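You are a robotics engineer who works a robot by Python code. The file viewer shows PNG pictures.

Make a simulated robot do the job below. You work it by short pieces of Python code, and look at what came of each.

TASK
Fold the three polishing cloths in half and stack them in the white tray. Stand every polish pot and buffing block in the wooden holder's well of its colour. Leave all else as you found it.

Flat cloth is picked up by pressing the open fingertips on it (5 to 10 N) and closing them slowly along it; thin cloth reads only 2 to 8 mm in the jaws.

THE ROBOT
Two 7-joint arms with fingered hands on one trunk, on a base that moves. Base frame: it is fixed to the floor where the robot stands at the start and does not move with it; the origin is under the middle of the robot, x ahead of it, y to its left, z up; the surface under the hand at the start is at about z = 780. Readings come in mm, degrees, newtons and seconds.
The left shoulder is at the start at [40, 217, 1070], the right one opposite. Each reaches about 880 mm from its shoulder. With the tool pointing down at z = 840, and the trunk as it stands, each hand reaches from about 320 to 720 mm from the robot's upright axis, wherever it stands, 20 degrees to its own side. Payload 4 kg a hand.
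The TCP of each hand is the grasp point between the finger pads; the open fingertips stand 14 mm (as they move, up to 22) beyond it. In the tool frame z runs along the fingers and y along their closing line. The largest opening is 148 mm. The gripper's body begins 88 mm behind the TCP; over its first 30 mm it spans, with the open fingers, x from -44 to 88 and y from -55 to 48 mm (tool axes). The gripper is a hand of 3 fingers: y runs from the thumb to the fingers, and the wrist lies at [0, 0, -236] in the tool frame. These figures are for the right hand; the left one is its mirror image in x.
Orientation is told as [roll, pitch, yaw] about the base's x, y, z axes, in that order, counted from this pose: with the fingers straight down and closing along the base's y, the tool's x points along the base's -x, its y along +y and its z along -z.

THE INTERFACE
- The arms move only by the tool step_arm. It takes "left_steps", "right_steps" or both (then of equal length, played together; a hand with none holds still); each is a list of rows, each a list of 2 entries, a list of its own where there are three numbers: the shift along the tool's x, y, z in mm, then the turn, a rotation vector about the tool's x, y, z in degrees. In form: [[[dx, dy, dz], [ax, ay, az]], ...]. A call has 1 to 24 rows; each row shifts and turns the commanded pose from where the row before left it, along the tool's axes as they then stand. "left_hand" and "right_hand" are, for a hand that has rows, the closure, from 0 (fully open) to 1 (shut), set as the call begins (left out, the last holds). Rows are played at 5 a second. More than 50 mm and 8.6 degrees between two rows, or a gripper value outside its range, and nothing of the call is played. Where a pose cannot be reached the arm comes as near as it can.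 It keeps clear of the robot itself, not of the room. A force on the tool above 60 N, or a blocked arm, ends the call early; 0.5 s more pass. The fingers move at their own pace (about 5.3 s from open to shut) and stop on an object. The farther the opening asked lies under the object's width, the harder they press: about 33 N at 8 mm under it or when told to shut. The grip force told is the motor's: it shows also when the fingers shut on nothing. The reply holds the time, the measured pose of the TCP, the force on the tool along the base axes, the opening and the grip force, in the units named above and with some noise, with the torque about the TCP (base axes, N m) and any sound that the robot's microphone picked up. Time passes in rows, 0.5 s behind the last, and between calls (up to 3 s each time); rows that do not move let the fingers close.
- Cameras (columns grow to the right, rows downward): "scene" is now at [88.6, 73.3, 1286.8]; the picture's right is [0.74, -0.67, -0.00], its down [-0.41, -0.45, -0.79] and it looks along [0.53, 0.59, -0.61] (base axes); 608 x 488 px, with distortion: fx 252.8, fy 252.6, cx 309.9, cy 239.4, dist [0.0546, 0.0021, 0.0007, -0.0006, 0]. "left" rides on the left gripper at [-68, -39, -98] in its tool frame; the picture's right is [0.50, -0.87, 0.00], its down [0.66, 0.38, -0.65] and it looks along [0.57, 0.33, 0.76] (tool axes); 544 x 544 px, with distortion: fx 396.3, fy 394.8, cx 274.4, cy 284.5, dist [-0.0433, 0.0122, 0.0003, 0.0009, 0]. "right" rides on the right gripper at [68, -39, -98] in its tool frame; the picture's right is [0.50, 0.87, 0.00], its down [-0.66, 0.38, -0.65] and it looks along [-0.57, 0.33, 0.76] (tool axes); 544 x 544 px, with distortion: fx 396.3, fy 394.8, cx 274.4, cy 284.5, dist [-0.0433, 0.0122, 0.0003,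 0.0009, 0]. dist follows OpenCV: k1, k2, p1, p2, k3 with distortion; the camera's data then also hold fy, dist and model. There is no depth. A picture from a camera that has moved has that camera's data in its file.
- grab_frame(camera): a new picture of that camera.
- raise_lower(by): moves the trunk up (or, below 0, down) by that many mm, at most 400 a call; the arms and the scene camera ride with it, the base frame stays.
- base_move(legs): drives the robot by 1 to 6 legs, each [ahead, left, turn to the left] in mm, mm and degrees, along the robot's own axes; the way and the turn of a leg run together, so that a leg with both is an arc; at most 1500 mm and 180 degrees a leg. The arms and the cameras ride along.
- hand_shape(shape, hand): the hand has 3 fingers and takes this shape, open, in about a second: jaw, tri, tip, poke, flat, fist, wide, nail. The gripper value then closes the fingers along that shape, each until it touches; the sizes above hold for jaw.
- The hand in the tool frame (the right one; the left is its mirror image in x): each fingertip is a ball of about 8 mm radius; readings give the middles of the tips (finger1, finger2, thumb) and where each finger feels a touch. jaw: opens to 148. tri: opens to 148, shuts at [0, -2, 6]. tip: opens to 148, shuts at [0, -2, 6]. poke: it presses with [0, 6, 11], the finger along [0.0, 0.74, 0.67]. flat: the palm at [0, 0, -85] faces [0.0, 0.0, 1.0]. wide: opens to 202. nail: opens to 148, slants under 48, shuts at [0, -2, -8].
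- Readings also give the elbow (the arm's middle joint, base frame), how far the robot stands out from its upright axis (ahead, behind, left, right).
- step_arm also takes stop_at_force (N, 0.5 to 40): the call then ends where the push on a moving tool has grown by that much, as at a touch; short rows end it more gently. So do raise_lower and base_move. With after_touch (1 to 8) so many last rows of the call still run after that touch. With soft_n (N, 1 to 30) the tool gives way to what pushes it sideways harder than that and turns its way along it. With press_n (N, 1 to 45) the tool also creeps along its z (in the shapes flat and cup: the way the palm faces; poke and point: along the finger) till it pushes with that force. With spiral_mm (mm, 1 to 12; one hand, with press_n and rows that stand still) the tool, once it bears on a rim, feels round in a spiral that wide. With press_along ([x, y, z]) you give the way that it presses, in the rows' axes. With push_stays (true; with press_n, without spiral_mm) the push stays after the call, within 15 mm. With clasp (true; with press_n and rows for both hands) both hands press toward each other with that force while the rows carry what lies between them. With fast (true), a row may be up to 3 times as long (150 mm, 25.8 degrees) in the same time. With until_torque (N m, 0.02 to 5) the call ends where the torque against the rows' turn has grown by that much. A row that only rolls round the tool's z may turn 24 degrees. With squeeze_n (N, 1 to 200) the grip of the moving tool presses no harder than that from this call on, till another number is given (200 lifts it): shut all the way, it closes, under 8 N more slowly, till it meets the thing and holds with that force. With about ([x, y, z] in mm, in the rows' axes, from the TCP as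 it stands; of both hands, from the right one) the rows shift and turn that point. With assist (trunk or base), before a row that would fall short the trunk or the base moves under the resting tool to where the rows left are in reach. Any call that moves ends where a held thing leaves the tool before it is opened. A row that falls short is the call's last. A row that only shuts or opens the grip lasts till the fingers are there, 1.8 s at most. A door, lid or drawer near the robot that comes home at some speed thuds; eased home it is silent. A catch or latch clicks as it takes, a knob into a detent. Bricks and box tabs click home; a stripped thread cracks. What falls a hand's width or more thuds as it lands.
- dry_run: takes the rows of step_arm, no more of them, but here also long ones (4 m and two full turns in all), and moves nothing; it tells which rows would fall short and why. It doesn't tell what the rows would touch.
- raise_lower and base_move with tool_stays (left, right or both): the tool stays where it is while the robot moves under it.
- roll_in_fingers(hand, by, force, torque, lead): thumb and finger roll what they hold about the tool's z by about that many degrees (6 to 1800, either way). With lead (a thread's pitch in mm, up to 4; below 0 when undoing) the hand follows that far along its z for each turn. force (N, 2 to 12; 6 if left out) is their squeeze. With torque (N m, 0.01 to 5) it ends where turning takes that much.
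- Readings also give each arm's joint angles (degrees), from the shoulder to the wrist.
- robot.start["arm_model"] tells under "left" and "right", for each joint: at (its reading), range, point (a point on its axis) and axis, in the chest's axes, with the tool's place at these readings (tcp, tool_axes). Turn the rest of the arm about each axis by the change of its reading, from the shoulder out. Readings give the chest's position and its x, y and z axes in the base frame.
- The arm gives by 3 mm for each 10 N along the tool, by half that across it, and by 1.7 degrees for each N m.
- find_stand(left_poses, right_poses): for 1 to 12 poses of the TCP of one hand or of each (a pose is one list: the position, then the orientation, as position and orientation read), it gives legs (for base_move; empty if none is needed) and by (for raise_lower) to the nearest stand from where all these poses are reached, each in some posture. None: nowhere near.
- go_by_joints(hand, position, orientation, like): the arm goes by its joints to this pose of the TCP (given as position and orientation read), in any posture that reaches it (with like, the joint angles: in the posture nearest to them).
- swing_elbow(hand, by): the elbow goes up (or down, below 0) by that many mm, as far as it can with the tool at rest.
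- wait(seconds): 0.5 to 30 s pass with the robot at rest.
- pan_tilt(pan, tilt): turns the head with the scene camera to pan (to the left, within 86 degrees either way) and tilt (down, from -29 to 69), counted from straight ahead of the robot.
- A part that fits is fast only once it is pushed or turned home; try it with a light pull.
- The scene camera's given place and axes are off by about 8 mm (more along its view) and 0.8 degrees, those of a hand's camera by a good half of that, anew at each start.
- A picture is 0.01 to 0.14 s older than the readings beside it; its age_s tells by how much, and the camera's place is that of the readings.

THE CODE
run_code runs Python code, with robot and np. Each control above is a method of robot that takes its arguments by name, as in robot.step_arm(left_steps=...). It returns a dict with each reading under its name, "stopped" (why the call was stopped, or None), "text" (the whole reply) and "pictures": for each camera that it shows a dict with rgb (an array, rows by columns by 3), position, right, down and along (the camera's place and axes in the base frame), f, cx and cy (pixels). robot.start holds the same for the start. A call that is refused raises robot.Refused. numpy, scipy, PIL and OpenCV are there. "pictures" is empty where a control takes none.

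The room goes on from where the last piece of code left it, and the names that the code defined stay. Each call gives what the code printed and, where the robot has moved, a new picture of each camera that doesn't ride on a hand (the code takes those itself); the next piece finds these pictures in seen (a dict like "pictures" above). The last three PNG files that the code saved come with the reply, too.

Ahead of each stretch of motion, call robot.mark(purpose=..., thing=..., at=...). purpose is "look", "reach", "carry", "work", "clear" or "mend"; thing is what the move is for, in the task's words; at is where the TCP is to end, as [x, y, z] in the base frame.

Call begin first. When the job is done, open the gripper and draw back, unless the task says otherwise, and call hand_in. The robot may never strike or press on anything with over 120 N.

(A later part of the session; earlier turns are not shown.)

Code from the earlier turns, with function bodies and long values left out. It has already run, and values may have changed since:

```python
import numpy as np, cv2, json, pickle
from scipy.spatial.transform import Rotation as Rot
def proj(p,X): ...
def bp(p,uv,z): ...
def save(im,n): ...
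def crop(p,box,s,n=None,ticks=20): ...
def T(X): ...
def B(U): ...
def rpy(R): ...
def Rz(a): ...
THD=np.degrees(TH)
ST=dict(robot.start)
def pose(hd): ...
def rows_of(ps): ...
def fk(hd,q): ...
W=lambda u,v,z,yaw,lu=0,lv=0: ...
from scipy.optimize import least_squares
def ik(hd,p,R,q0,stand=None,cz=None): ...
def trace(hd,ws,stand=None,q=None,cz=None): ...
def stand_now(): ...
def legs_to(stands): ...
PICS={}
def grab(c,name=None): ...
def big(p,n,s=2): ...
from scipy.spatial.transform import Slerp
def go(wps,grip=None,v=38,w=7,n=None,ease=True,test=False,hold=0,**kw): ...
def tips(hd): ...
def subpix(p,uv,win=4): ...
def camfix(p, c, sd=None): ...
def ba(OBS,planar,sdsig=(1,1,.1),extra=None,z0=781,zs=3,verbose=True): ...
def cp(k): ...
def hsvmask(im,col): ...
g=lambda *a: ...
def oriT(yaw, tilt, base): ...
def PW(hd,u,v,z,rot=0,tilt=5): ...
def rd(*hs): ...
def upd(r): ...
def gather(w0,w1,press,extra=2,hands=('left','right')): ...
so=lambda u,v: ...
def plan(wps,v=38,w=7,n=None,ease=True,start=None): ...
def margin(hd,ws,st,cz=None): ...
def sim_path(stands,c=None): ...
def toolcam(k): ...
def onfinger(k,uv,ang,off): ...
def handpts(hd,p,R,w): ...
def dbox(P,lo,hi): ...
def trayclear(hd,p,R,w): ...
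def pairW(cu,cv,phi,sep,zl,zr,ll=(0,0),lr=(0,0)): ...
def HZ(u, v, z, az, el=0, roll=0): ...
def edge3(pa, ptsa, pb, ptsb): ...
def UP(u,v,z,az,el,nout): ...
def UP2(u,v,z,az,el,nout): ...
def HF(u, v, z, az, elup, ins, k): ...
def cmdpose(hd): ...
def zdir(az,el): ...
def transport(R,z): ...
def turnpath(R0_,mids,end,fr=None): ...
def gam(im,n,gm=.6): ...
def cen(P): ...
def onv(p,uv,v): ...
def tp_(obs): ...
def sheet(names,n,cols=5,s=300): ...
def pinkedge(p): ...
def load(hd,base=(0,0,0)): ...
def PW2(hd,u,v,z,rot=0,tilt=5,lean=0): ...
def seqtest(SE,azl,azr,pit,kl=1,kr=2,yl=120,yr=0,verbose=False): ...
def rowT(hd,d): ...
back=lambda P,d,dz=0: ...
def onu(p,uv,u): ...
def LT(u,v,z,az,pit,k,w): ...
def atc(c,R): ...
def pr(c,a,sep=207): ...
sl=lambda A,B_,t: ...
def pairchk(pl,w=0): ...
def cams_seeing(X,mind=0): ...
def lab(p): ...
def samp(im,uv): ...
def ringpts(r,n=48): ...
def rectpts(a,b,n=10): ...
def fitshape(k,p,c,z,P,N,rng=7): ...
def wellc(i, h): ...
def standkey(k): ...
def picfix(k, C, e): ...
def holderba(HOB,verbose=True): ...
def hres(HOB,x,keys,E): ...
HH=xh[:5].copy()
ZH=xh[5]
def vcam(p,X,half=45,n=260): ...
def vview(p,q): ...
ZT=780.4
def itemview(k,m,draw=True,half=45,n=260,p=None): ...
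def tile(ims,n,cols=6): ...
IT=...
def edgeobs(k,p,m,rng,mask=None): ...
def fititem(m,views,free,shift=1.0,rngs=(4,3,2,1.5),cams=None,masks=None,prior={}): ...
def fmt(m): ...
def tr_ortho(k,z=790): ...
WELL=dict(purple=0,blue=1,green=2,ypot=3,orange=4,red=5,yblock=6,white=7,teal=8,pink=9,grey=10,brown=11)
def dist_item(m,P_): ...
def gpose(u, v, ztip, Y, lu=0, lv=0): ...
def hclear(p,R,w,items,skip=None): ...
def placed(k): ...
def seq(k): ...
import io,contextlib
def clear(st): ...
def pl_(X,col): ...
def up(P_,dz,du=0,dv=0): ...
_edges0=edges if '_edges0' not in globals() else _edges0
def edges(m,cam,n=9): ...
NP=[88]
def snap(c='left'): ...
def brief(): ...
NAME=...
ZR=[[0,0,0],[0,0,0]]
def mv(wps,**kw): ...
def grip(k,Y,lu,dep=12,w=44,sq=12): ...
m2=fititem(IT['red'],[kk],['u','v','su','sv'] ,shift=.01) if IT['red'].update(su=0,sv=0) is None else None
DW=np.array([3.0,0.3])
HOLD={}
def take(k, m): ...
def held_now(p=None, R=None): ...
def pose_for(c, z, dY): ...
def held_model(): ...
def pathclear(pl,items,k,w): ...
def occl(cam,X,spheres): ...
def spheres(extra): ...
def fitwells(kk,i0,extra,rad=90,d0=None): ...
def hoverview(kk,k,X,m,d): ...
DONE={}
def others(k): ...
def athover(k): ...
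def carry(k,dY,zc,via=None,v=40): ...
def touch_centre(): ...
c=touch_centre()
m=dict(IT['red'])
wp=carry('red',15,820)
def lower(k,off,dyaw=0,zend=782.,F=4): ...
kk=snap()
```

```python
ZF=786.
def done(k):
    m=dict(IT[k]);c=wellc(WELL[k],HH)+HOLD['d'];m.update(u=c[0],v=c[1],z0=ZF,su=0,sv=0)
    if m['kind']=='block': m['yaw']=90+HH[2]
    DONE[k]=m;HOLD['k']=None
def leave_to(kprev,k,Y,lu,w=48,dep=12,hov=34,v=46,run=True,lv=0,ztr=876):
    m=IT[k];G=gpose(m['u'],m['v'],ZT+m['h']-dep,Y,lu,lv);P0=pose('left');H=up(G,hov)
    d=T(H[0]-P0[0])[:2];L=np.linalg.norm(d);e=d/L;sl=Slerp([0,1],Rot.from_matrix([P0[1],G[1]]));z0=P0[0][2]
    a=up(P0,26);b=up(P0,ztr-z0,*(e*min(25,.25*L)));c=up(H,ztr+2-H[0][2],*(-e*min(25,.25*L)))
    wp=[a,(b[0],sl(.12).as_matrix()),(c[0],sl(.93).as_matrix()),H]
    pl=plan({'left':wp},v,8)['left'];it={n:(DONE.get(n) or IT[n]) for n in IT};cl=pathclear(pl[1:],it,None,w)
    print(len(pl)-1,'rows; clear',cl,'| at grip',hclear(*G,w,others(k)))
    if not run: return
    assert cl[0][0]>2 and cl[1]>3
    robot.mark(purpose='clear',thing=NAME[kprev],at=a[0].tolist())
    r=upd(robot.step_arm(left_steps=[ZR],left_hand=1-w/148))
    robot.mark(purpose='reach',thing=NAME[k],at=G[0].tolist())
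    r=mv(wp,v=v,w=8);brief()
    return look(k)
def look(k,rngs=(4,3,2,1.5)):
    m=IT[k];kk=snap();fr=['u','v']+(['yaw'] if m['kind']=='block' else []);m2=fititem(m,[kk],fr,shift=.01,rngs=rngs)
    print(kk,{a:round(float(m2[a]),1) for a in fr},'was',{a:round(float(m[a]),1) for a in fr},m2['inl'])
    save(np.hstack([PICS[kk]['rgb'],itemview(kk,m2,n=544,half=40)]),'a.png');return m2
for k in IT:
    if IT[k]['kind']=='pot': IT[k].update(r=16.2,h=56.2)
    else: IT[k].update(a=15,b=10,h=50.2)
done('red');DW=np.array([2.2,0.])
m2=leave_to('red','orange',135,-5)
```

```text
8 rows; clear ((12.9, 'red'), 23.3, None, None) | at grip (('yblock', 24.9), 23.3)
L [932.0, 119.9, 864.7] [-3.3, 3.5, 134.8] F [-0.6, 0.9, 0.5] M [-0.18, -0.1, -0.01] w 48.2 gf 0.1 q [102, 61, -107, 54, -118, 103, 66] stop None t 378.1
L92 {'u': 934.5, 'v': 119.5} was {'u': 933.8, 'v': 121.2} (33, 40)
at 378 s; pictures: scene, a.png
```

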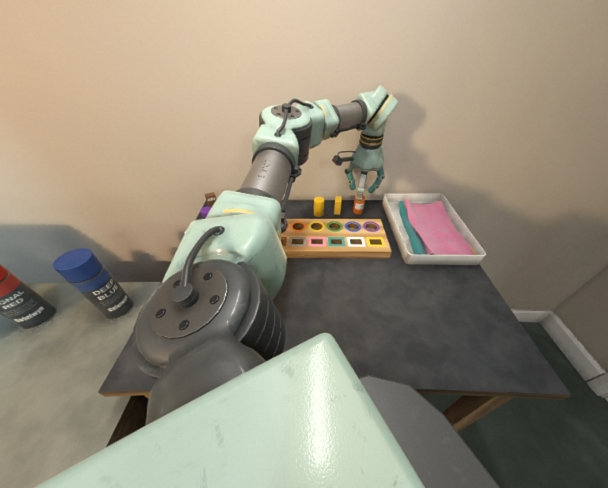

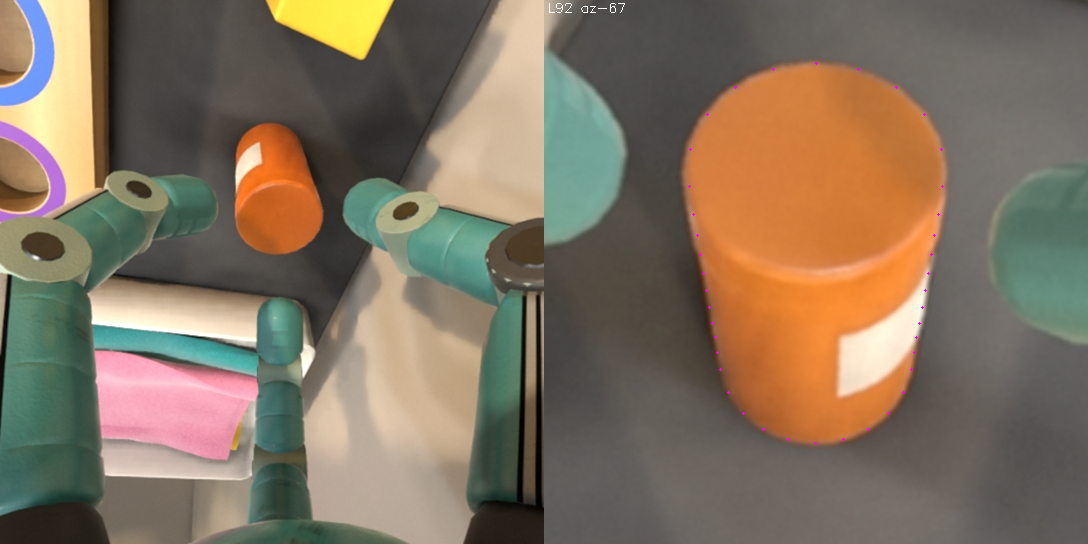

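```python
def pick_pot(k,m2,Y,lu,w=44):
    IT[k].update(u=m2['u'],v=m2['v'],su=0,sv=0);kk=grip(k,Y,lu,w=w)
    assert kk and 28<ST['left_grip_width']<35 and all(x is not None for x in ST['left_touch'])
    c=touch_centre();m3=fititem(IT[k],[kk],['u','v','su','sv'],shift=.01,rngs=(2.5,1.5,1.))
    print('touch',c.round(1),'pic top',np.round([m3['u'],m3['v']],1),'base',np.round([m3['u']+m3['su'],m3['v']+m3['sv']],1),m3['inl'])
    m=dict(IT[k]);m.update(u=c[0],v=c[1],su=0,sv=0);take(k,m);save(itemview(kk,m,n=500,half=40),'b.png')
def go_carry(k,dY,zc,v=40,via=None):
    wp=carry(k,dY,zc,via=via,v=v);pl=plan({'left':wp},v,8)['left'];cl=pathclear(pl[1:],others(k),k,ST['left_grip_width'])
    assert cl[0][0]>4 and cl[1]>2 and cl[2][0]>8 and cl[3]>4,cl
    robot.mark(purpose='carry',thing=NAME[k],at=pose_for(wellc(WELL[k],HH)+DW,ZF,dY)[0].tolist())
    r=mv(wp,v=v,w=8);brief();print(ST.get('left_touch'));return athover(k)
pick_pot('orange',m2,135,-5)
d=go_carry('orange',-15,850)
```

```text
L [934.4, 120.3, 831.0] [-3.7, 3.9, 134.7] F [-0.1, 0.3, 0.9] M [-0.08, 0.01, 0.0] w 28.8 gf 12.0 q [97, 61, -105, 54, -116, 98, 69] stop None t 380.4
[[-13.9, 7.9, 4.9], [14.2, 7.2, 3.5], [0.0, -16.0, 4.3]] [[-18.7, 9.7, 4.0], [18.6, 10.3, 4.9], [0.2, -20.6, 4.4]]
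touch [934.8 120.3 826.8] pic top [936.  118.6] base [937.1 119.8] (22, 32)
9 rows; clear ((24.6, 'red'), 26.7, (19.4, 'yblock'), 6.0)
L [822.4, 314.4, 863.7] [-3.6, 3.9, 119.9] F [0.1, 0.4, 0.2] M [-0.1, 0.03, 0.0] w 28.8 gf 12.6 q [125, 101, -112, 105, -141, 124, 52] stop None t 382.6
[[-14.4, 7.5, 4.3], [13.4, 8.3, 3.9], [-0.3, -16.4, 4.0]]
L94 well shift [ 2.3 -0.2] (118, 144) | base by grip - well [-0.9 -0.4] tilt [-0.1 -0.1] z0 813.1 | by picture [ 1.1 -1.6] tilt [1.3 0.8] (20, 30) yaw None None
at 383 s; pictures: scene, b.png, a.png
```

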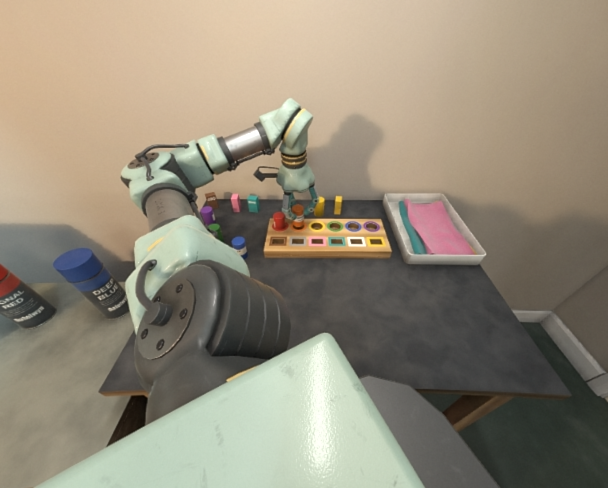

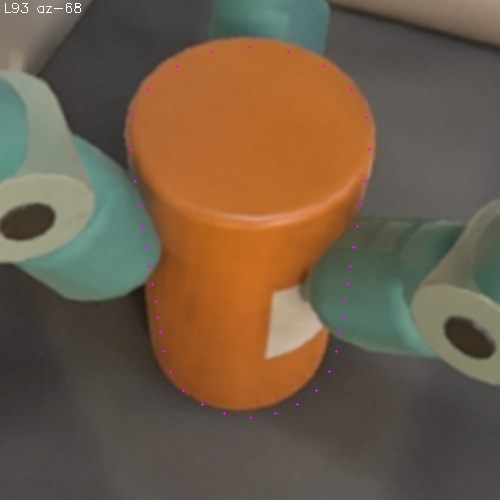

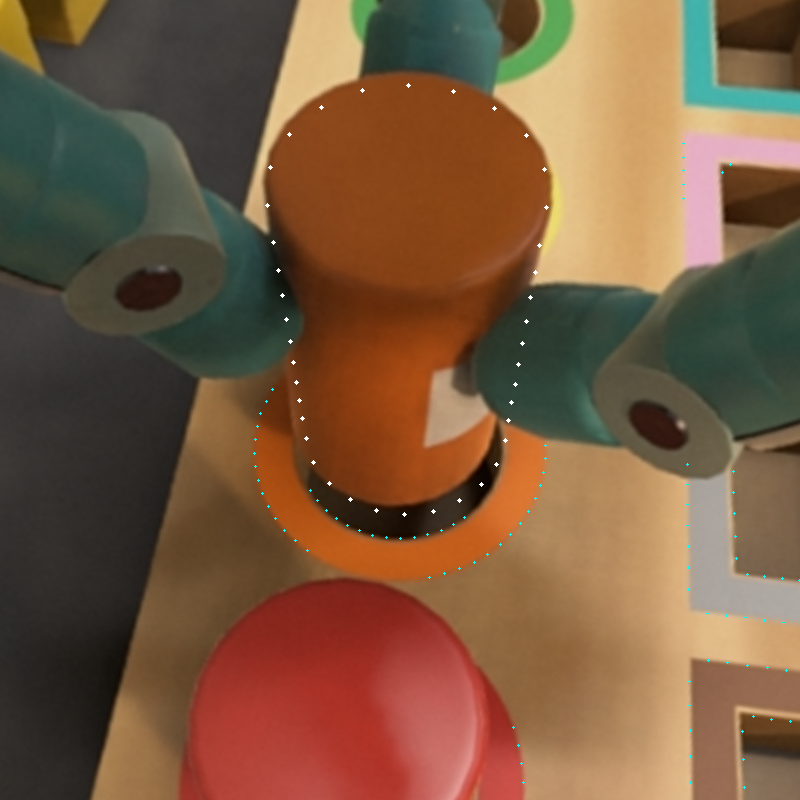

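```python
def lower(k,off,tilt=(0,0),dyaw=0,zend=782.,F=4):
    # off: true foot minus well centre; tilt: foot minus grip point over 46 mm
    b,_,_=held_now();p,R=pose('left');c=wellc(WELL[k],HH)+HOLD['d'];o=B([c[0]+off[0],c[1]+off[1],b[2]])
    a=B([-tilt[0],-tilt[1],46.]);a/=np.linalg.norm(a);D=Rz(dyaw)@Rot.from_rotvec(np.cross(a,[0,0,1])).as_matrix()
    P1=(o+D@(p-o)+B([-off[0],-off[1],-2.]),D@R);P2=up(P1,-2);n=3;ps=[(p,R),P1,P2]+[up(P2,-(b[2]-4-zend)*(i+1)/n) for i in range(n)]
    robot.mark(purpose='carry',thing=NAME[k],at=up(P1,ZF+2-b[2])[0].tolist())
    r=upd(robot.step_arm(left_steps=rows_of(ps),stop_at_force=F));brief();b2,_,_=held_now()
    print('foot z',round(b2[2],1),'off line',T(pose('left')[0]-P1[0])[:2].round(2),ST.get('left_touch'));return b2
b=lower('orange',(1.1,-1.3),(2.0,-1.0))
kk=snap();save(hoverview(kk,'orange',np.zeros((1,3)),held_model(),HOLD['d']),'a.png')
```

```text
L [824.3, 314.8, 836.6] [-2.5, 1.4, 120.0] F [-0.9, -0.5, 1.4] M [-0.07, 0.0, 0.01] w 29.4 gf 12.0 q [123, 100, -116, 102, -137, 119, 55] stop stopped in row 5 (left hand): the force on the tool changed by as much as was asked; the commanded pose now lies on the row's line, as far along as the tool got t 384.9
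foot z 786.0 off line [0.8 0.1] [[-14.1, 7.4, 4.5], [14.5, 8.9, 3.7], [0.1, -16.1, 4.2]]
at 385 s; pictures: scene, a.png
```

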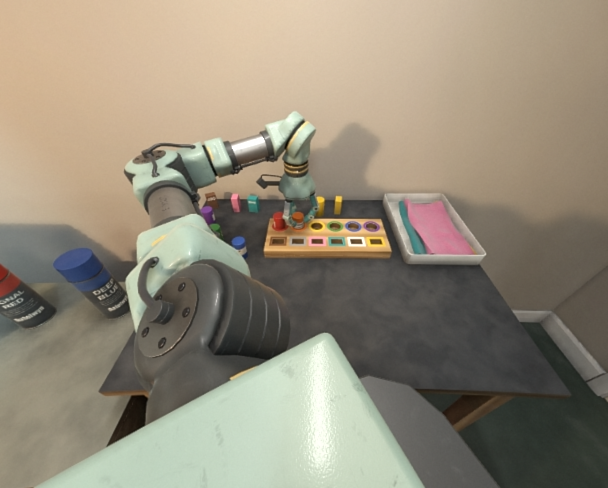

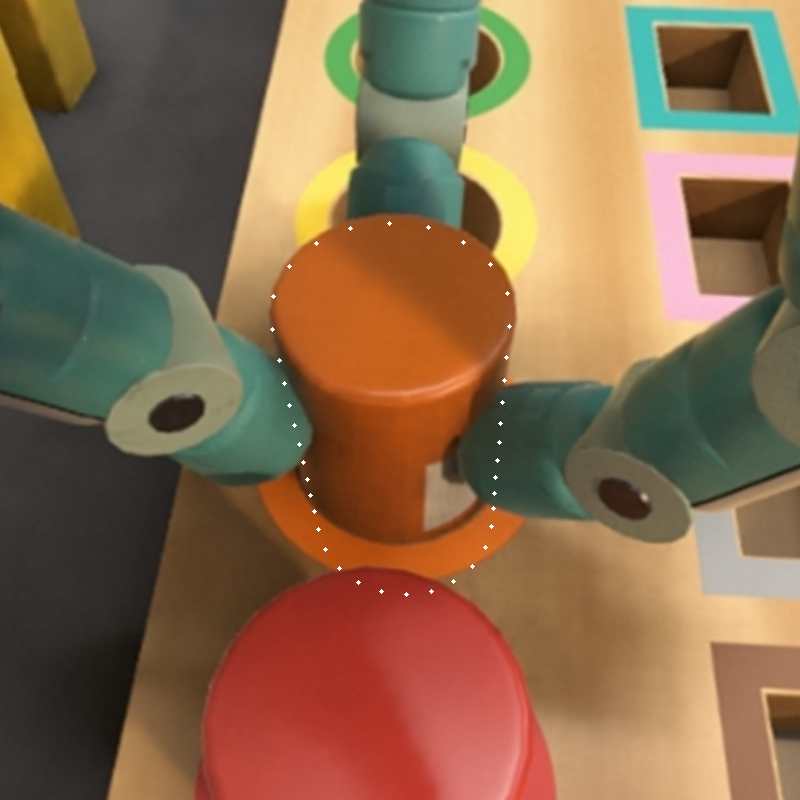

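```python
done('orange')
m2=leave_to('orange','ypot',150,0)
```

```text
7 rows; clear ((10.7, 'orange'), 23.2, None, None) | at grip (('yblock', 10.5), 23.2)
L [917.6, 252.5, 864.6] [0.3, -0.3, 149.7] F [-0.5, 0.3, 0.4] M [-0.08, -0.1, 0.01] w 48.4 gf 0.1 q [112, 79, -112, 67, -122, 111, 73] stop None t 388.1
L96 {'u': 918.3, 'v': 251.4} was {'u': 917.8, 'v': 253.3} (34, 40)
at 388 s; pictures: scene, a.png
```

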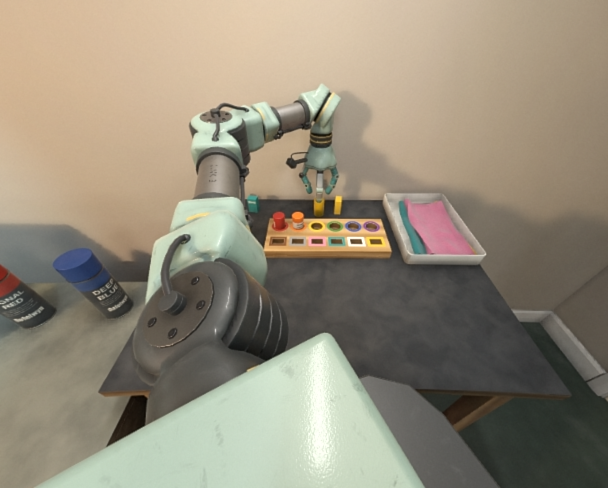

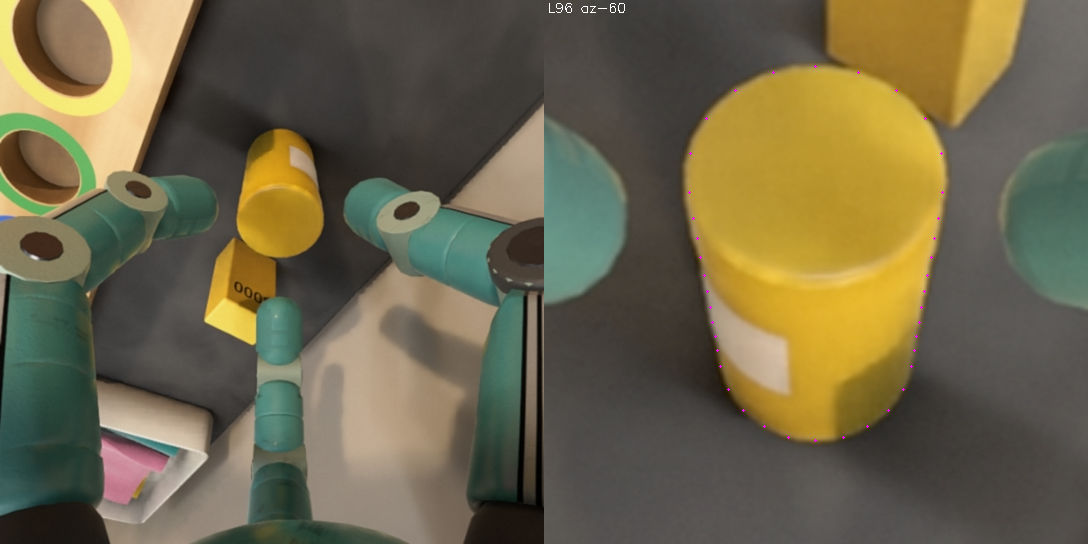

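```python
pick_pot('ypot',m2,150,0)
d=go_carry('ypot',-30,821,v=30)
```

```text
L [918.8, 251.8, 830.2] [0.1, 0.1, 150.1] F [-0.2, 0.0, 0.3] M [-0.01, -0.03, 0.02] w 28.0 gf 12.1 q [106, 79, -111, 68, -118, 104, 77] stop None t 390.2
[[-14.6, 7.7, 4.6], [13.8, 8.1, 4.9], [-1.1, -16.0, 5.3]] [[-19.1, 10.9, 5.6], [19.0, 9.9, 6.3], [0.6, -20.1, 5.3]]
Traceback (most recent call last):
  File "code182", line 1, in <module>
    pick_pot('ypot',m2,150,0)
    ~~~~~~~~^^^^^^^^^^^^^^^^^
  File "code179", line 3, in pick_pot
    assert kk and 28<ST['left_grip_width']<35 and all(x is not None for x in ST['left_touch'])
           ^^^^^^^^^^^^^^^^^^^^^^^^^^^^^^^^^^^^^^^^^^^^^^^^^^^^^^^^^^^^^^^^^^^^^^^^^^^^^^^^^^^
AssertionError
at 390 s; pictures: scene
```

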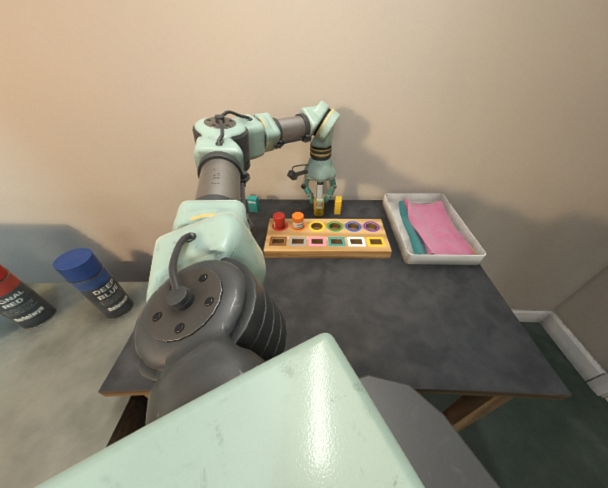

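```python
def held_pot(k,kk):
    assert kk and 25<ST['left_grip_width']<35 and all(x is not None for x in ST['left_touch'])
    c=touch_centre();m3=fititem(IT[k],[kk],['u','v','su','sv'],shift=.01,rngs=(2.5,1.5,1.))
    print('touch',c.round(1),'pic top',np.round([m3['u'],m3['v']],1),'base',np.round([m3['u']+m3['su'],m3['v']+m3['sv']],1),m3['inl'])
    m=dict(IT[k]);m.update(u=c[0],v=c[1],su=0,sv=0);take(k,m)
def pick_pot(k,m2,Y,lu,w=44):
    IT[k].update(u=m2['u'],v=m2['v'],su=0,sv=0);held_pot(k,grip(k,Y,lu,w=w))
held_pot('ypot','L97')
d=go_carry('ypot',-30,821,v=30)
```

```text
touch [918.5 251.8 825.3] pic top [919.2 250.9] base [919.  251.3] (22, 33)
7 rows; clear ((19.9, 'yblock'), 22.8, (20.9, 'orange'), 6.0)
L [823.5, 260.2, 862.8] [0.2, 0.1, 119.9] F [0.1, 0.2, 0.0] M [-0.05, 0.01, 0.02] w 28.3 gf 12.1 q [115, 90, -109, 97, -129, 118, 59] stop None t 392.1
[[-14.7, 8.4, 5.4], [14.4, 8.2, 5.4], [-1.2, -15.4, 4.9]]
L98 well shift [ 2.3 -0.6] (119, 146) | base by grip - well [-0.7  0. ] tilt [-0.1 -0.1] z0 813.0 | by picture [-0.5 -0.9] tilt [0.  0.8] (24, 32) yaw None None
at 392 s; pictures: scene, a.png
```

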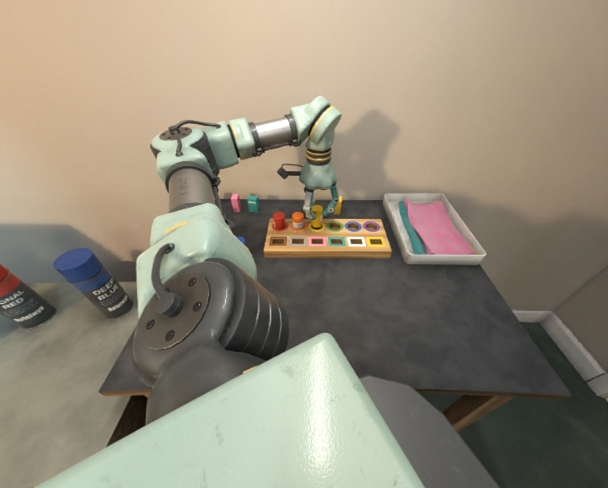

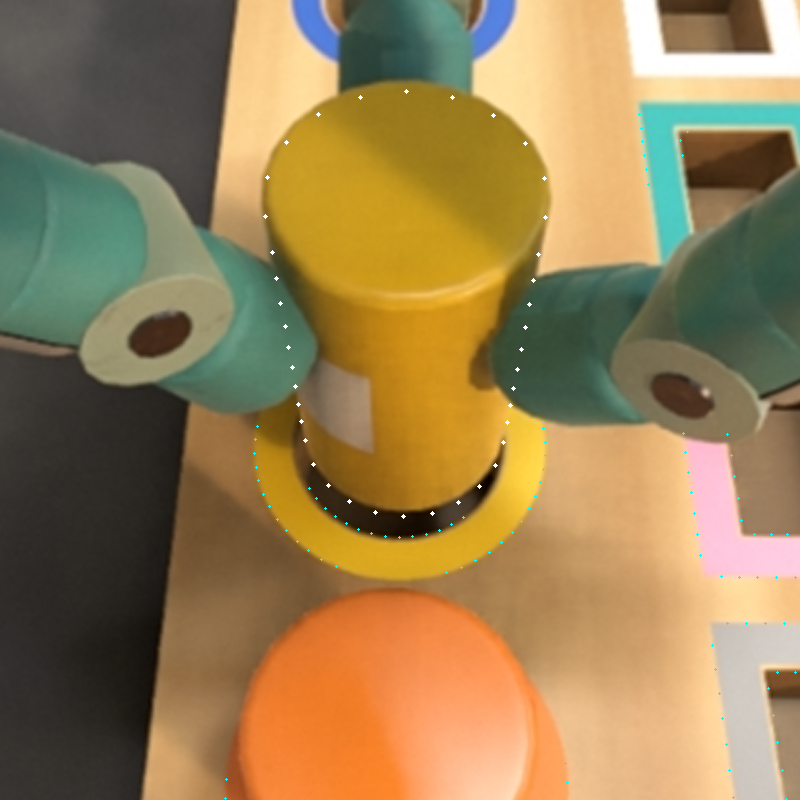

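```python
b=lower('ypot',(-.6,-.4))
assert b[2]<788
done('ypot');DW=np.array([2.4,-.3])
m2=leave_to('ypot','green',125,0,ztr=880)
```

```text
L [824.2, 261.2, 836.5] [-0.1, 0.2, 120.0] F [-0.2, -0.8, 1.3] M [-0.02, -0.06, 0.03] w 28.8 gf 12.1 q [111, 91, -110, 97, -126, 111, 63] stop stopped in row 5 (left hand): the force on the tool changed by as much as was asked; the commanded pose now lies on the row's line, as far along as the tool got t 394.3
foot z 786.7 off line [0.2 0.5] [[-14.0, 7.3, 5.3], [13.3, 7.6, 5.0], [0.0, -15.2, 3.7]]
9 rows; clear ((14.5, 'ypot'), 120.4, None, None) | at grip (('grey', 16.5), 166.4)
L [774.0, 544.0, 866.0] [-0.1, 0.1, 124.9] F [-0.3, -0.2, 0.2] M [0.02, -0.05, 0.01] w 48.7 gf 0.0 q [96, 128, -85, 102, -136, 126, 27] stop None t 397.8
L99 {'u': 776.2, 'v': 543.4} was {'u': 774.6, 'v': 544.9} (27, 40)
at 398 s; pictures: scene, a.png
```

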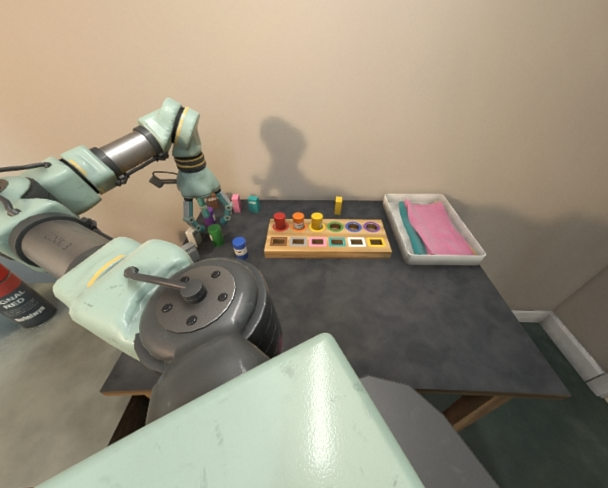

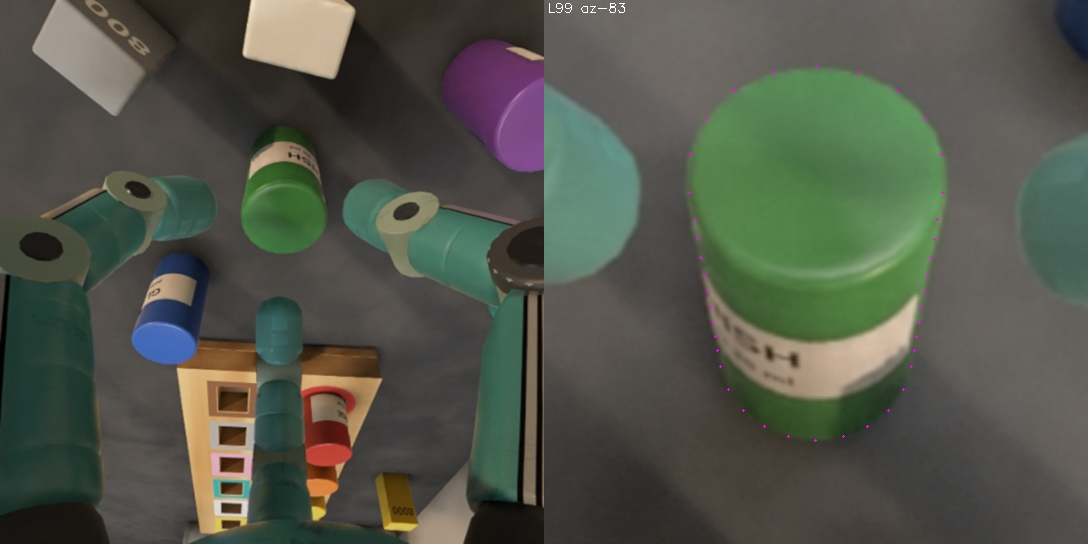

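```python
ims=[]
for k in ('blue','purple','white','grey'):
    m=IT[k];fr=['u','v']+(['yaw'] if m['kind']=='block' else [])
    try:
        x=fititem(m,['L99'],fr,shift=.01,rngs=(5,3,2,1.5));print(k,{a:round(float(x[a]),1) for a in fr},{a:round(float(m[a]),1) for a in fr},x['inl']);ims.append(itemview('L99',x,n=300))
    except Exception as e: print(k,e)
tile(ims,'b.png',4)
pick_pot('green',m2,125,0)
d=go_carry('green',-5,858,v=46)
```

```text
blue {'u': 723.0, 'v': 465.1} {'u': 721.4, 'v': 466.5} (38, 40)
purple {'u': 858.2, 'v': 587.5} {'u': 856.0, 'v': 590.0} (21, 28)
white {'u': 1116.5, 'v': -313.2, 'yaw': 24.6} {'u': 772.4, 'v': 605.4, 'yaw': -6.9} (0, 0)
grey {'u': 671.7, 'v': 554.2, 'yaw': -56.6} {'u': 710.2, 'v': 594.0, 'yaw': -39.8} (0, 0)
L [776.4, 544.1, 829.9] [-0.1, -0.1, 125.0] F [-0.3, 0.3, 0.6] M [-0.06, -0.05, 0.02] w 28.0 gf 12.4 q [102, 128, -92, 102, -138, 122, 28] stop None t 400.3
[[-13.8, 8.4, 4.6], [15.2, 9.2, 3.4], [0.6, -15.5, 4.2]] [[-18.2, 9.7, 5.2], [18.9, 11.0, 5.1], [-0.5, -20.4, 4.9]]
touch [776.1 542.8 825.8] pic top [776.3 542.8] base [775.7 542.8] (28, 29)
11 rows; clear ((23.8, 'ypot'), 116.5, (11.4, 'ypot'), 6.0)
L [825.4, 207.5, 862.3] [0.3, -0.2, 120.1] F [-0.1, -0.3, 0.2] M [0.03, -0.03, 0.02] w 28.3 gf 12.1 q [87, 82, -81, 92, -130, 118, 62] stop None t 403.1
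[[-14.5, 8.0, 4.3], [15.1, 9.7, 4.0], [-0.3, -15.3, 4.5]]
L101 well shift [ 2.1 -0.7] (125, 144) | base by grip - well [ 0.7 -0.1] tilt [-0.4 -0.1] z0 812.8 | by picture [ 0.3 -0. ] tilt [-0.7  0.3] (23, 30) yaw None None
at 403 s; pictures: scene, b.png, a.png
```

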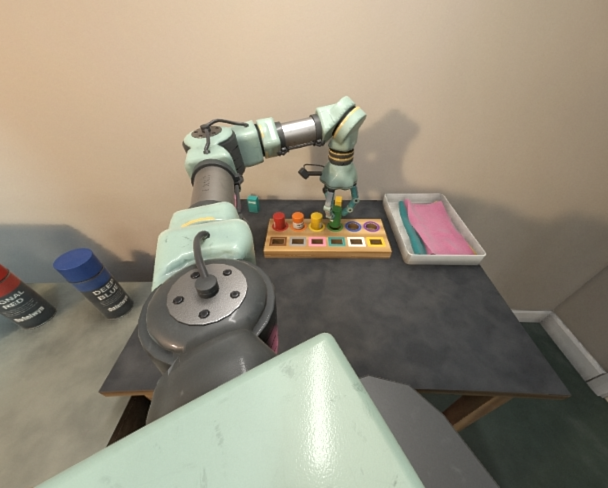

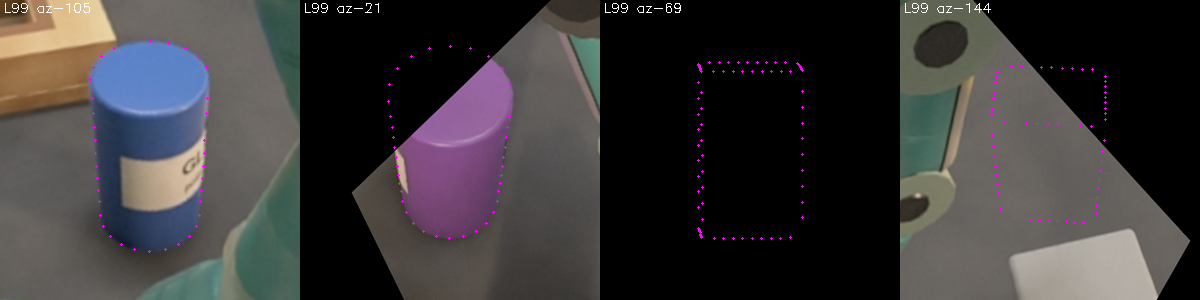

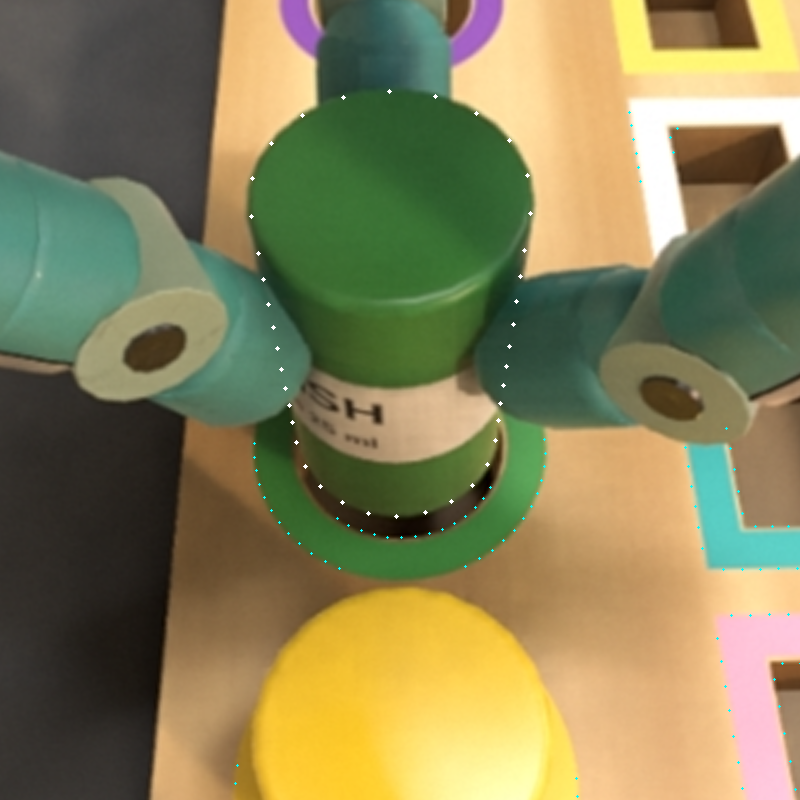

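```python
IT['blue'].update(u=723.0,v=465.3);IT['purple'].update(u=858.2,v=587.5)
b=lower('green',(.4,0.1),(-.5,0))
assert b[2]<788
done('green');DW=np.array([2.1,-.6])
m2=leave_to('green','blue',120,0,ztr=880)
```

```text
L [825.3, 207.5, 836.6] [-0.4, 0.1, 120.1] F [-0.1, -0.1, 0.9] M [0.04, -0.04, 0.01] w 29.1 gf 12.1 q [83, 83, -81, 94, -128, 112, 66] stop stopped in row 5 (left hand): the force on the tool changed by as much as was asked; the commanded pose now lies on the row's line, as far along as the tool got t 405.3
foot z 787.1 off line [0.8 0. ] [[-12.8, 8.6, 4.0], [15.1, 9.2, 3.8], [0.7, -14.4, 4.3]]
9 rows; clear ((14.1, 'green'), 123.0, None, None) | at grip (('red', 85.3), 218.0)
L [722.0, 465.5, 865.5] [0.0, 0.1, 120.1] F [0.0, 0.3, 0.4] M [-0.07, 0.01, 0.02] w 48.7 gf 0.1 q [89, 126, -83, 120, -125, 116, 47] stop None t 408.8
L102 {'u': 723.4, 'v': 464.8} was {'u': 723.0, 'v': 465.3} (38, 40)
at 409 s; pictures: scene, a.png
```

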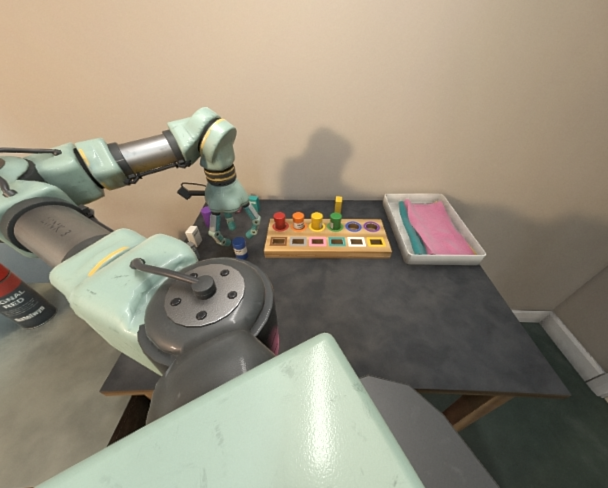

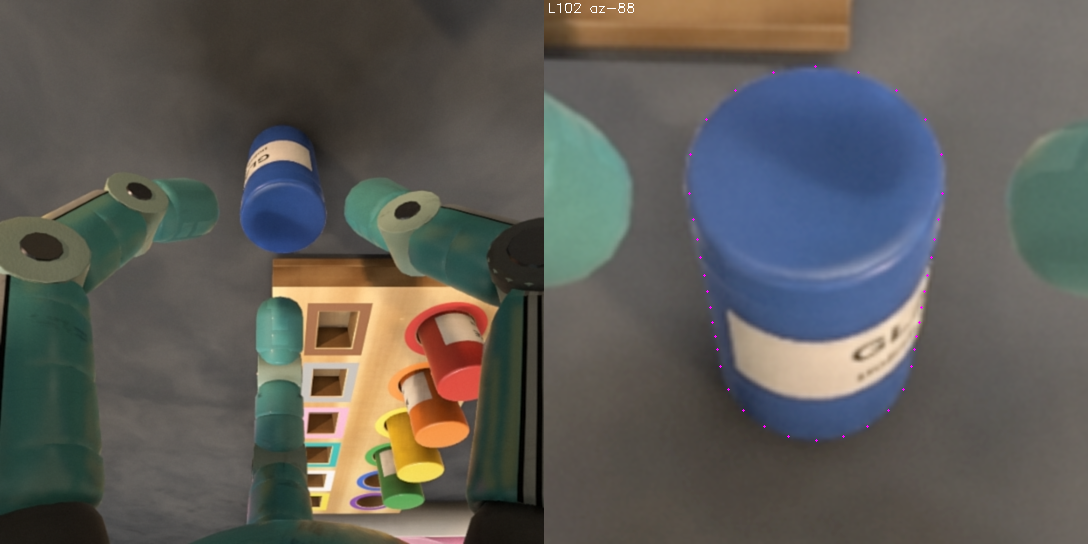

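```python
pick_pot('blue',m2,120,0)
d=go_carry('blue',0,858,v=46)
```

```text
L [723.8, 465.0, 830.2] [0.0, 0.0, 120.1] F [-0.4, 0.5, 0.1] M [-0.11, -0.06, 0.02] w 29.4 gf 8.8 q [93, 126, -91, 120, -128, 112, 49] stop None t 411.1
[[-13.8, 7.5, 4.6], [14.2, 9.0, 4.5], [-0.4, -14.0, 3.6]] [[-19.5, 11.6, 5.2], [18.9, 11.2, 5.1], [0.1, -20.7, 5.2]]
touch [722.7 463.7 826. ] pic top [723.6 463.9] base [724.3 465.3] (27, 30)
11 rows; clear ((23.8, 'green'), 115.7, (12.7, 'green'), 6.0)
L [825.2, 153.2, 861.1] [0.0, 0.0, 120.1] F [0.0, 0.0, 0.5] M [-0.02, -0.01, 0.01] w 28.6 gf 8.9 q [78, 74, -68, 87, -137, 124, 61] stop None t 413.9
[[-14.0, 7.9, 3.6], [13.2, 9.0, 5.1], [-0.8, -14.9, 4.1]]
L104 well shift [ 2.3 -0.5] (123, 139) | base by grip - well [-0.3 -0.6] tilt [0. 0.] z0 811.3 | by picture [1.1 0.6] tilt [0.4 0.9] (24, 30) yaw None None
at 414 s; pictures: scene, a.png
```

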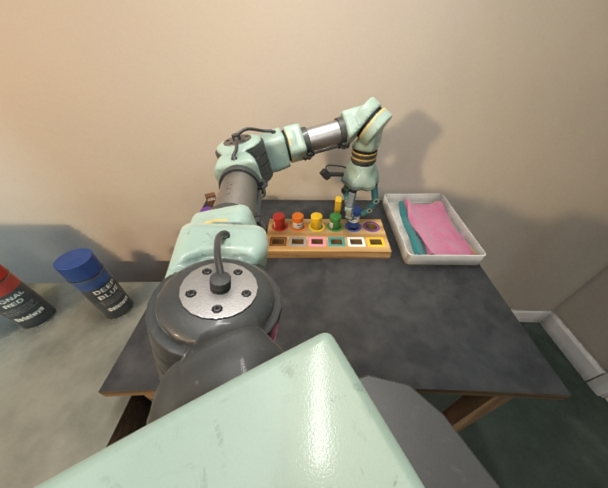

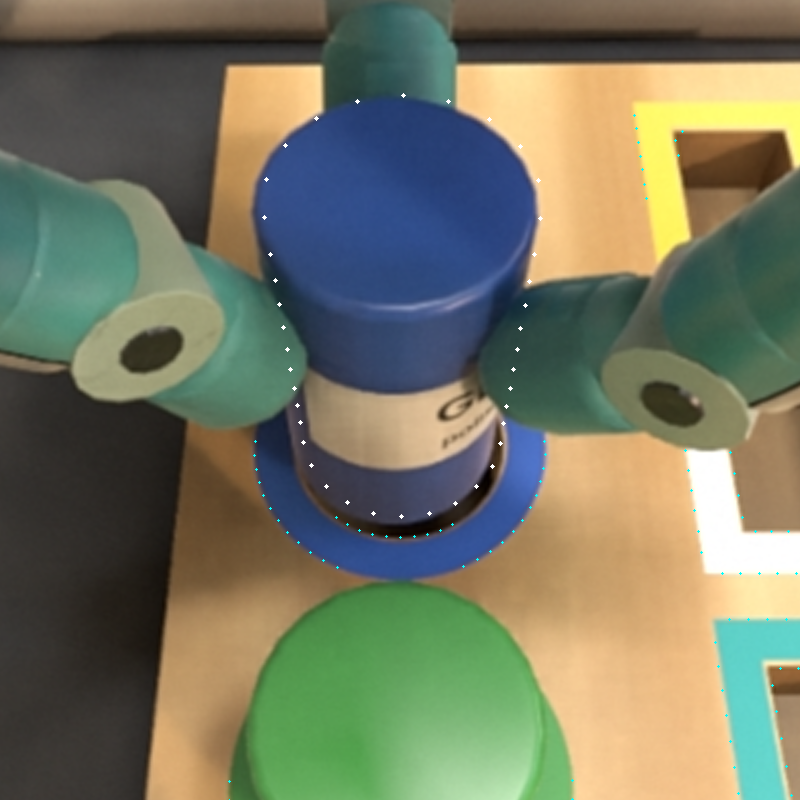

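```python
print(T(ST['left_elbow']))
b=lower('blue',(1.0,0.6),(.3,.4))
assert b[2]<788
done('blue')
m2=leave_to('blue','purple',120,0,ztr=880);print(T(ST['left_elbow']))
```

```text
[ 718.2  412.1 1054. ]
L [824.4, 153.2, 836.8] [0.8, 0.1, 120.1] F [0.1, -1.1, 0.8] M [-0.01, -0.01, 0.01] w 28.8 gf 10.1 q [73, 74, -67, 87, -134, 119, 64] stop stopped in row 5 (left hand): the force on the tool changed by as much as was asked; the commanded pose now lies on the row's line, as far along as the tool got t 416.1
foot z 787.0 off line [-0.1  0.2] [[-14.2, 8.5, 4.1], [14.0, 9.4, 4.2], [0.2, -14.4, 4.7]]
12 rows; clear ((15.3, 'blue'), 82.8, None, None) | at grip (('white', 24.2), 82.8)
L [857.8, 587.7, 865.7] [0.1, 0.2, 120.0] F [-0.1, -0.3, 0.3] M [0.03, -0.02, 0.02] w 49.0 gf 0.0 q [77, 119, -82, 75, -117, 107, 14] stop None t 420.3
L105 {'u': 858.2, 'v': 586.9} was {'u': 858.2, 'v': 587.5} (32, 40)
[ 582.   649.4 1109. ]
at 420 s; pictures: scene, a.png
```

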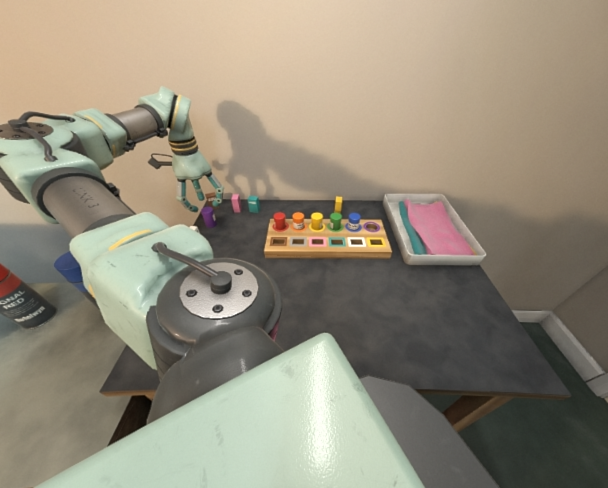

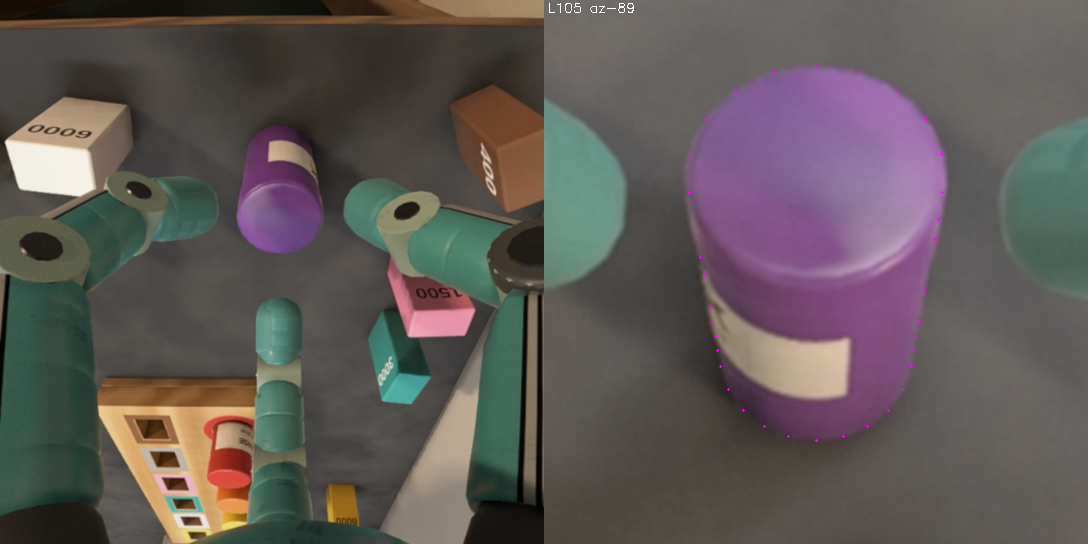

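```python
m_pur=m2;p=cp('L105')
a=T(bp(p,np.array([[450.5,104],[491,85.5]]),ZT));t=T(bp(p,np.array([[508,211.],[491,149]]),ZT+50.2));print(a,t)
print('table/wall line',T(bp(p,np.array([[380.,530],[430,432],[490,312]]),ZT)))
save(crop(PICS['L105'],(424,60,544,230),5),'b.png')
yw=np.degrees(np.arctan2(*(t[0]-t[1])[1::-1]));print(yw,np.linalg.norm(t[0]-t[1]))
c=(t[0]+t[1])[:2]/2+10*Rz(yw)[:2,1];print(c)
IT['brown'].update(u=c[0],v=c[1],yaw=yw)
ims=[];FIT={}
for k in ('brown','pink','teal','white'):
    m=IT[k];fr=['u','v','yaw'];x=fititem(m,['L105'],fr,shift=.01,rngs=(4,3,2,1.5));FIT[k]=x
    print(k,{a:round(float(x[a]),1) for a in fr},{a:round(float(m[a]),1) for a in fr},x['inl']);ims.append(itemview('L105',x,n=330,half=40))
tile(ims,'a.png',4)
```

```text
[[934.9 613.3 780.4]
 [950.5 621.4 780.4]] [[948.5 587.9 830.6]
 [932.7 613.  830.6]]
table/wall line [[1007.6   37.4  780.4]
 [1003.   319.7  780.4]
 [1000.7  480.7  780.4]]
-57.73820560537456 29.636083298584904
[949.  605.8]
brown {'u': 949.6, 'v': 604.6, 'yaw': -59.1} {'u': 949.0, 'v': 605.8, 'yaw': -57.7} (38, 60)
pink {'u': 939.4, 'v': 523.2, 'yaw': 3.0} {'u': 937.7, 'v': 524.1, 'yaw': 3.9} (58, 65)
teal {'u': 934.6, 'v': 465.6, 'yaw': 79.2} {'u': 932.4, 'v': 466.3, 'yaw': 80.4} (61, 77)
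white {'u': 774.1, 'v': 604.4, 'yaw': -5.9} {'u': 772.4, 'v': 605.4, 'yaw': -6.9} (55, 80)
at 420 s; pictures: b.png, a.png
```

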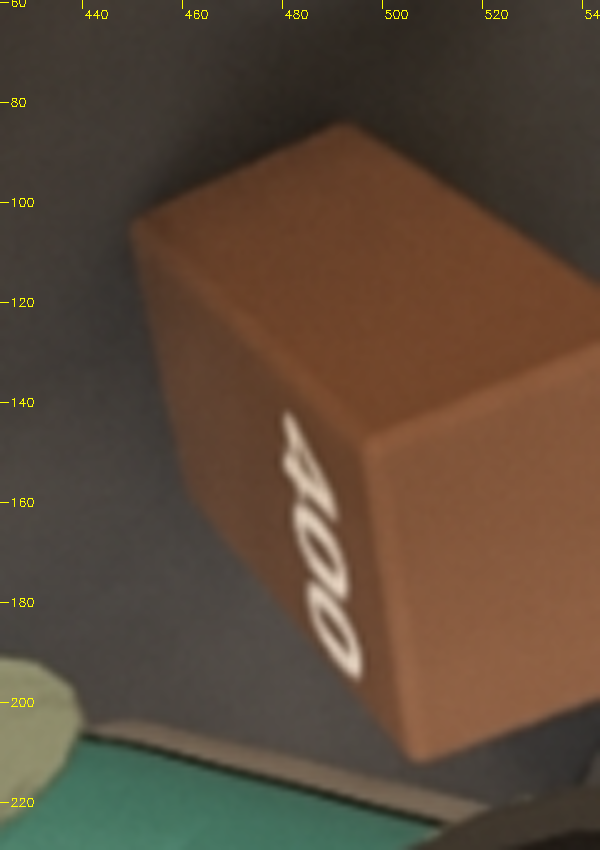

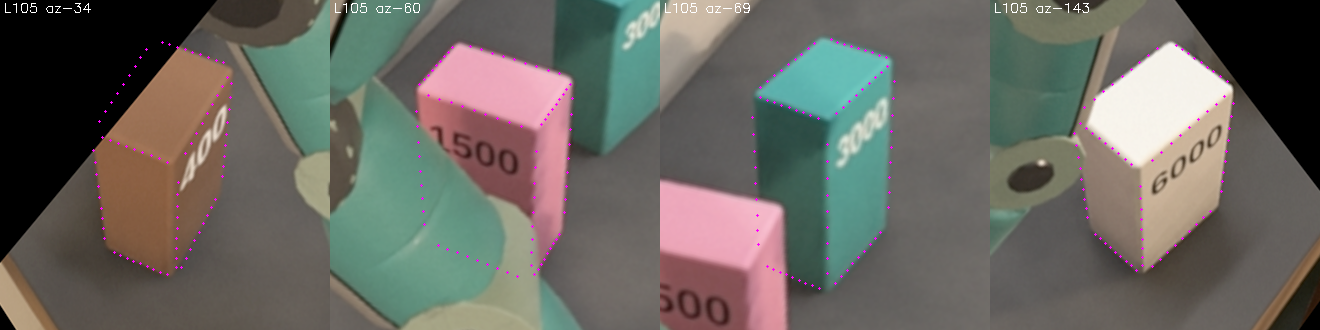

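```python
for k,x in FIT.items(): IT[k].update(u=x['u'],v=x['v'],yaw=x['yaw'])
IT['grey'].update(u=711.9,v=593.0)
pick_pot('purple',m_pur,120,0)
d=go_carry('purple',0,860,v=46)
```

```text
L [858.8, 586.4, 830.3] [-0.1, -0.3, 120.1] F [0.0, 0.4, 0.8] M [-0.09, -0.01, 0.01] w 29.7 gf 11.9 q [81, 118, -89, 76, -116, 101, 18] stop None t 422.5
[[-14.5, 7.1, 4.2], [14.0, 8.2, 3.7], [-0.2, -14.8, 3.0]] [[-18.9, 10.8, 4.7], [19.0, 10.2, 4.7], [0.7, -20.4, 4.7]]
touch [857.9 585.9 826.7] pic top [858.2 585.8] base [858.7 586.6] (28, 31)
15 rows; clear ((24.8, 'blue'), 82.0, (13.8, 'blue'), 6.0)
L [823.9, 98.5, 862.3] [-0.1, -0.5, 120.1] F [-0.3, 0.0, 0.2] M [-0.03, -0.04, 0.01] w 29.7 gf 11.7 q [79, 65, -67, 80, -142, 127, 60] stop None t 426.1
[[-13.9, 8.8, 4.4], [14.5, 8.5, 4.4], [-0.6, -15.4, 3.9]]
L107 well shift [ 2.1 -0.7] (112, 133) | base by grip - well [-1.6 -0.2] tilt [-0.1  0.2] z0 812.4 | by picture [-1.1  0.2] tilt [0.2 0.9] (28, 31) yaw None None
at 426 s; pictures: scene, a.png
```

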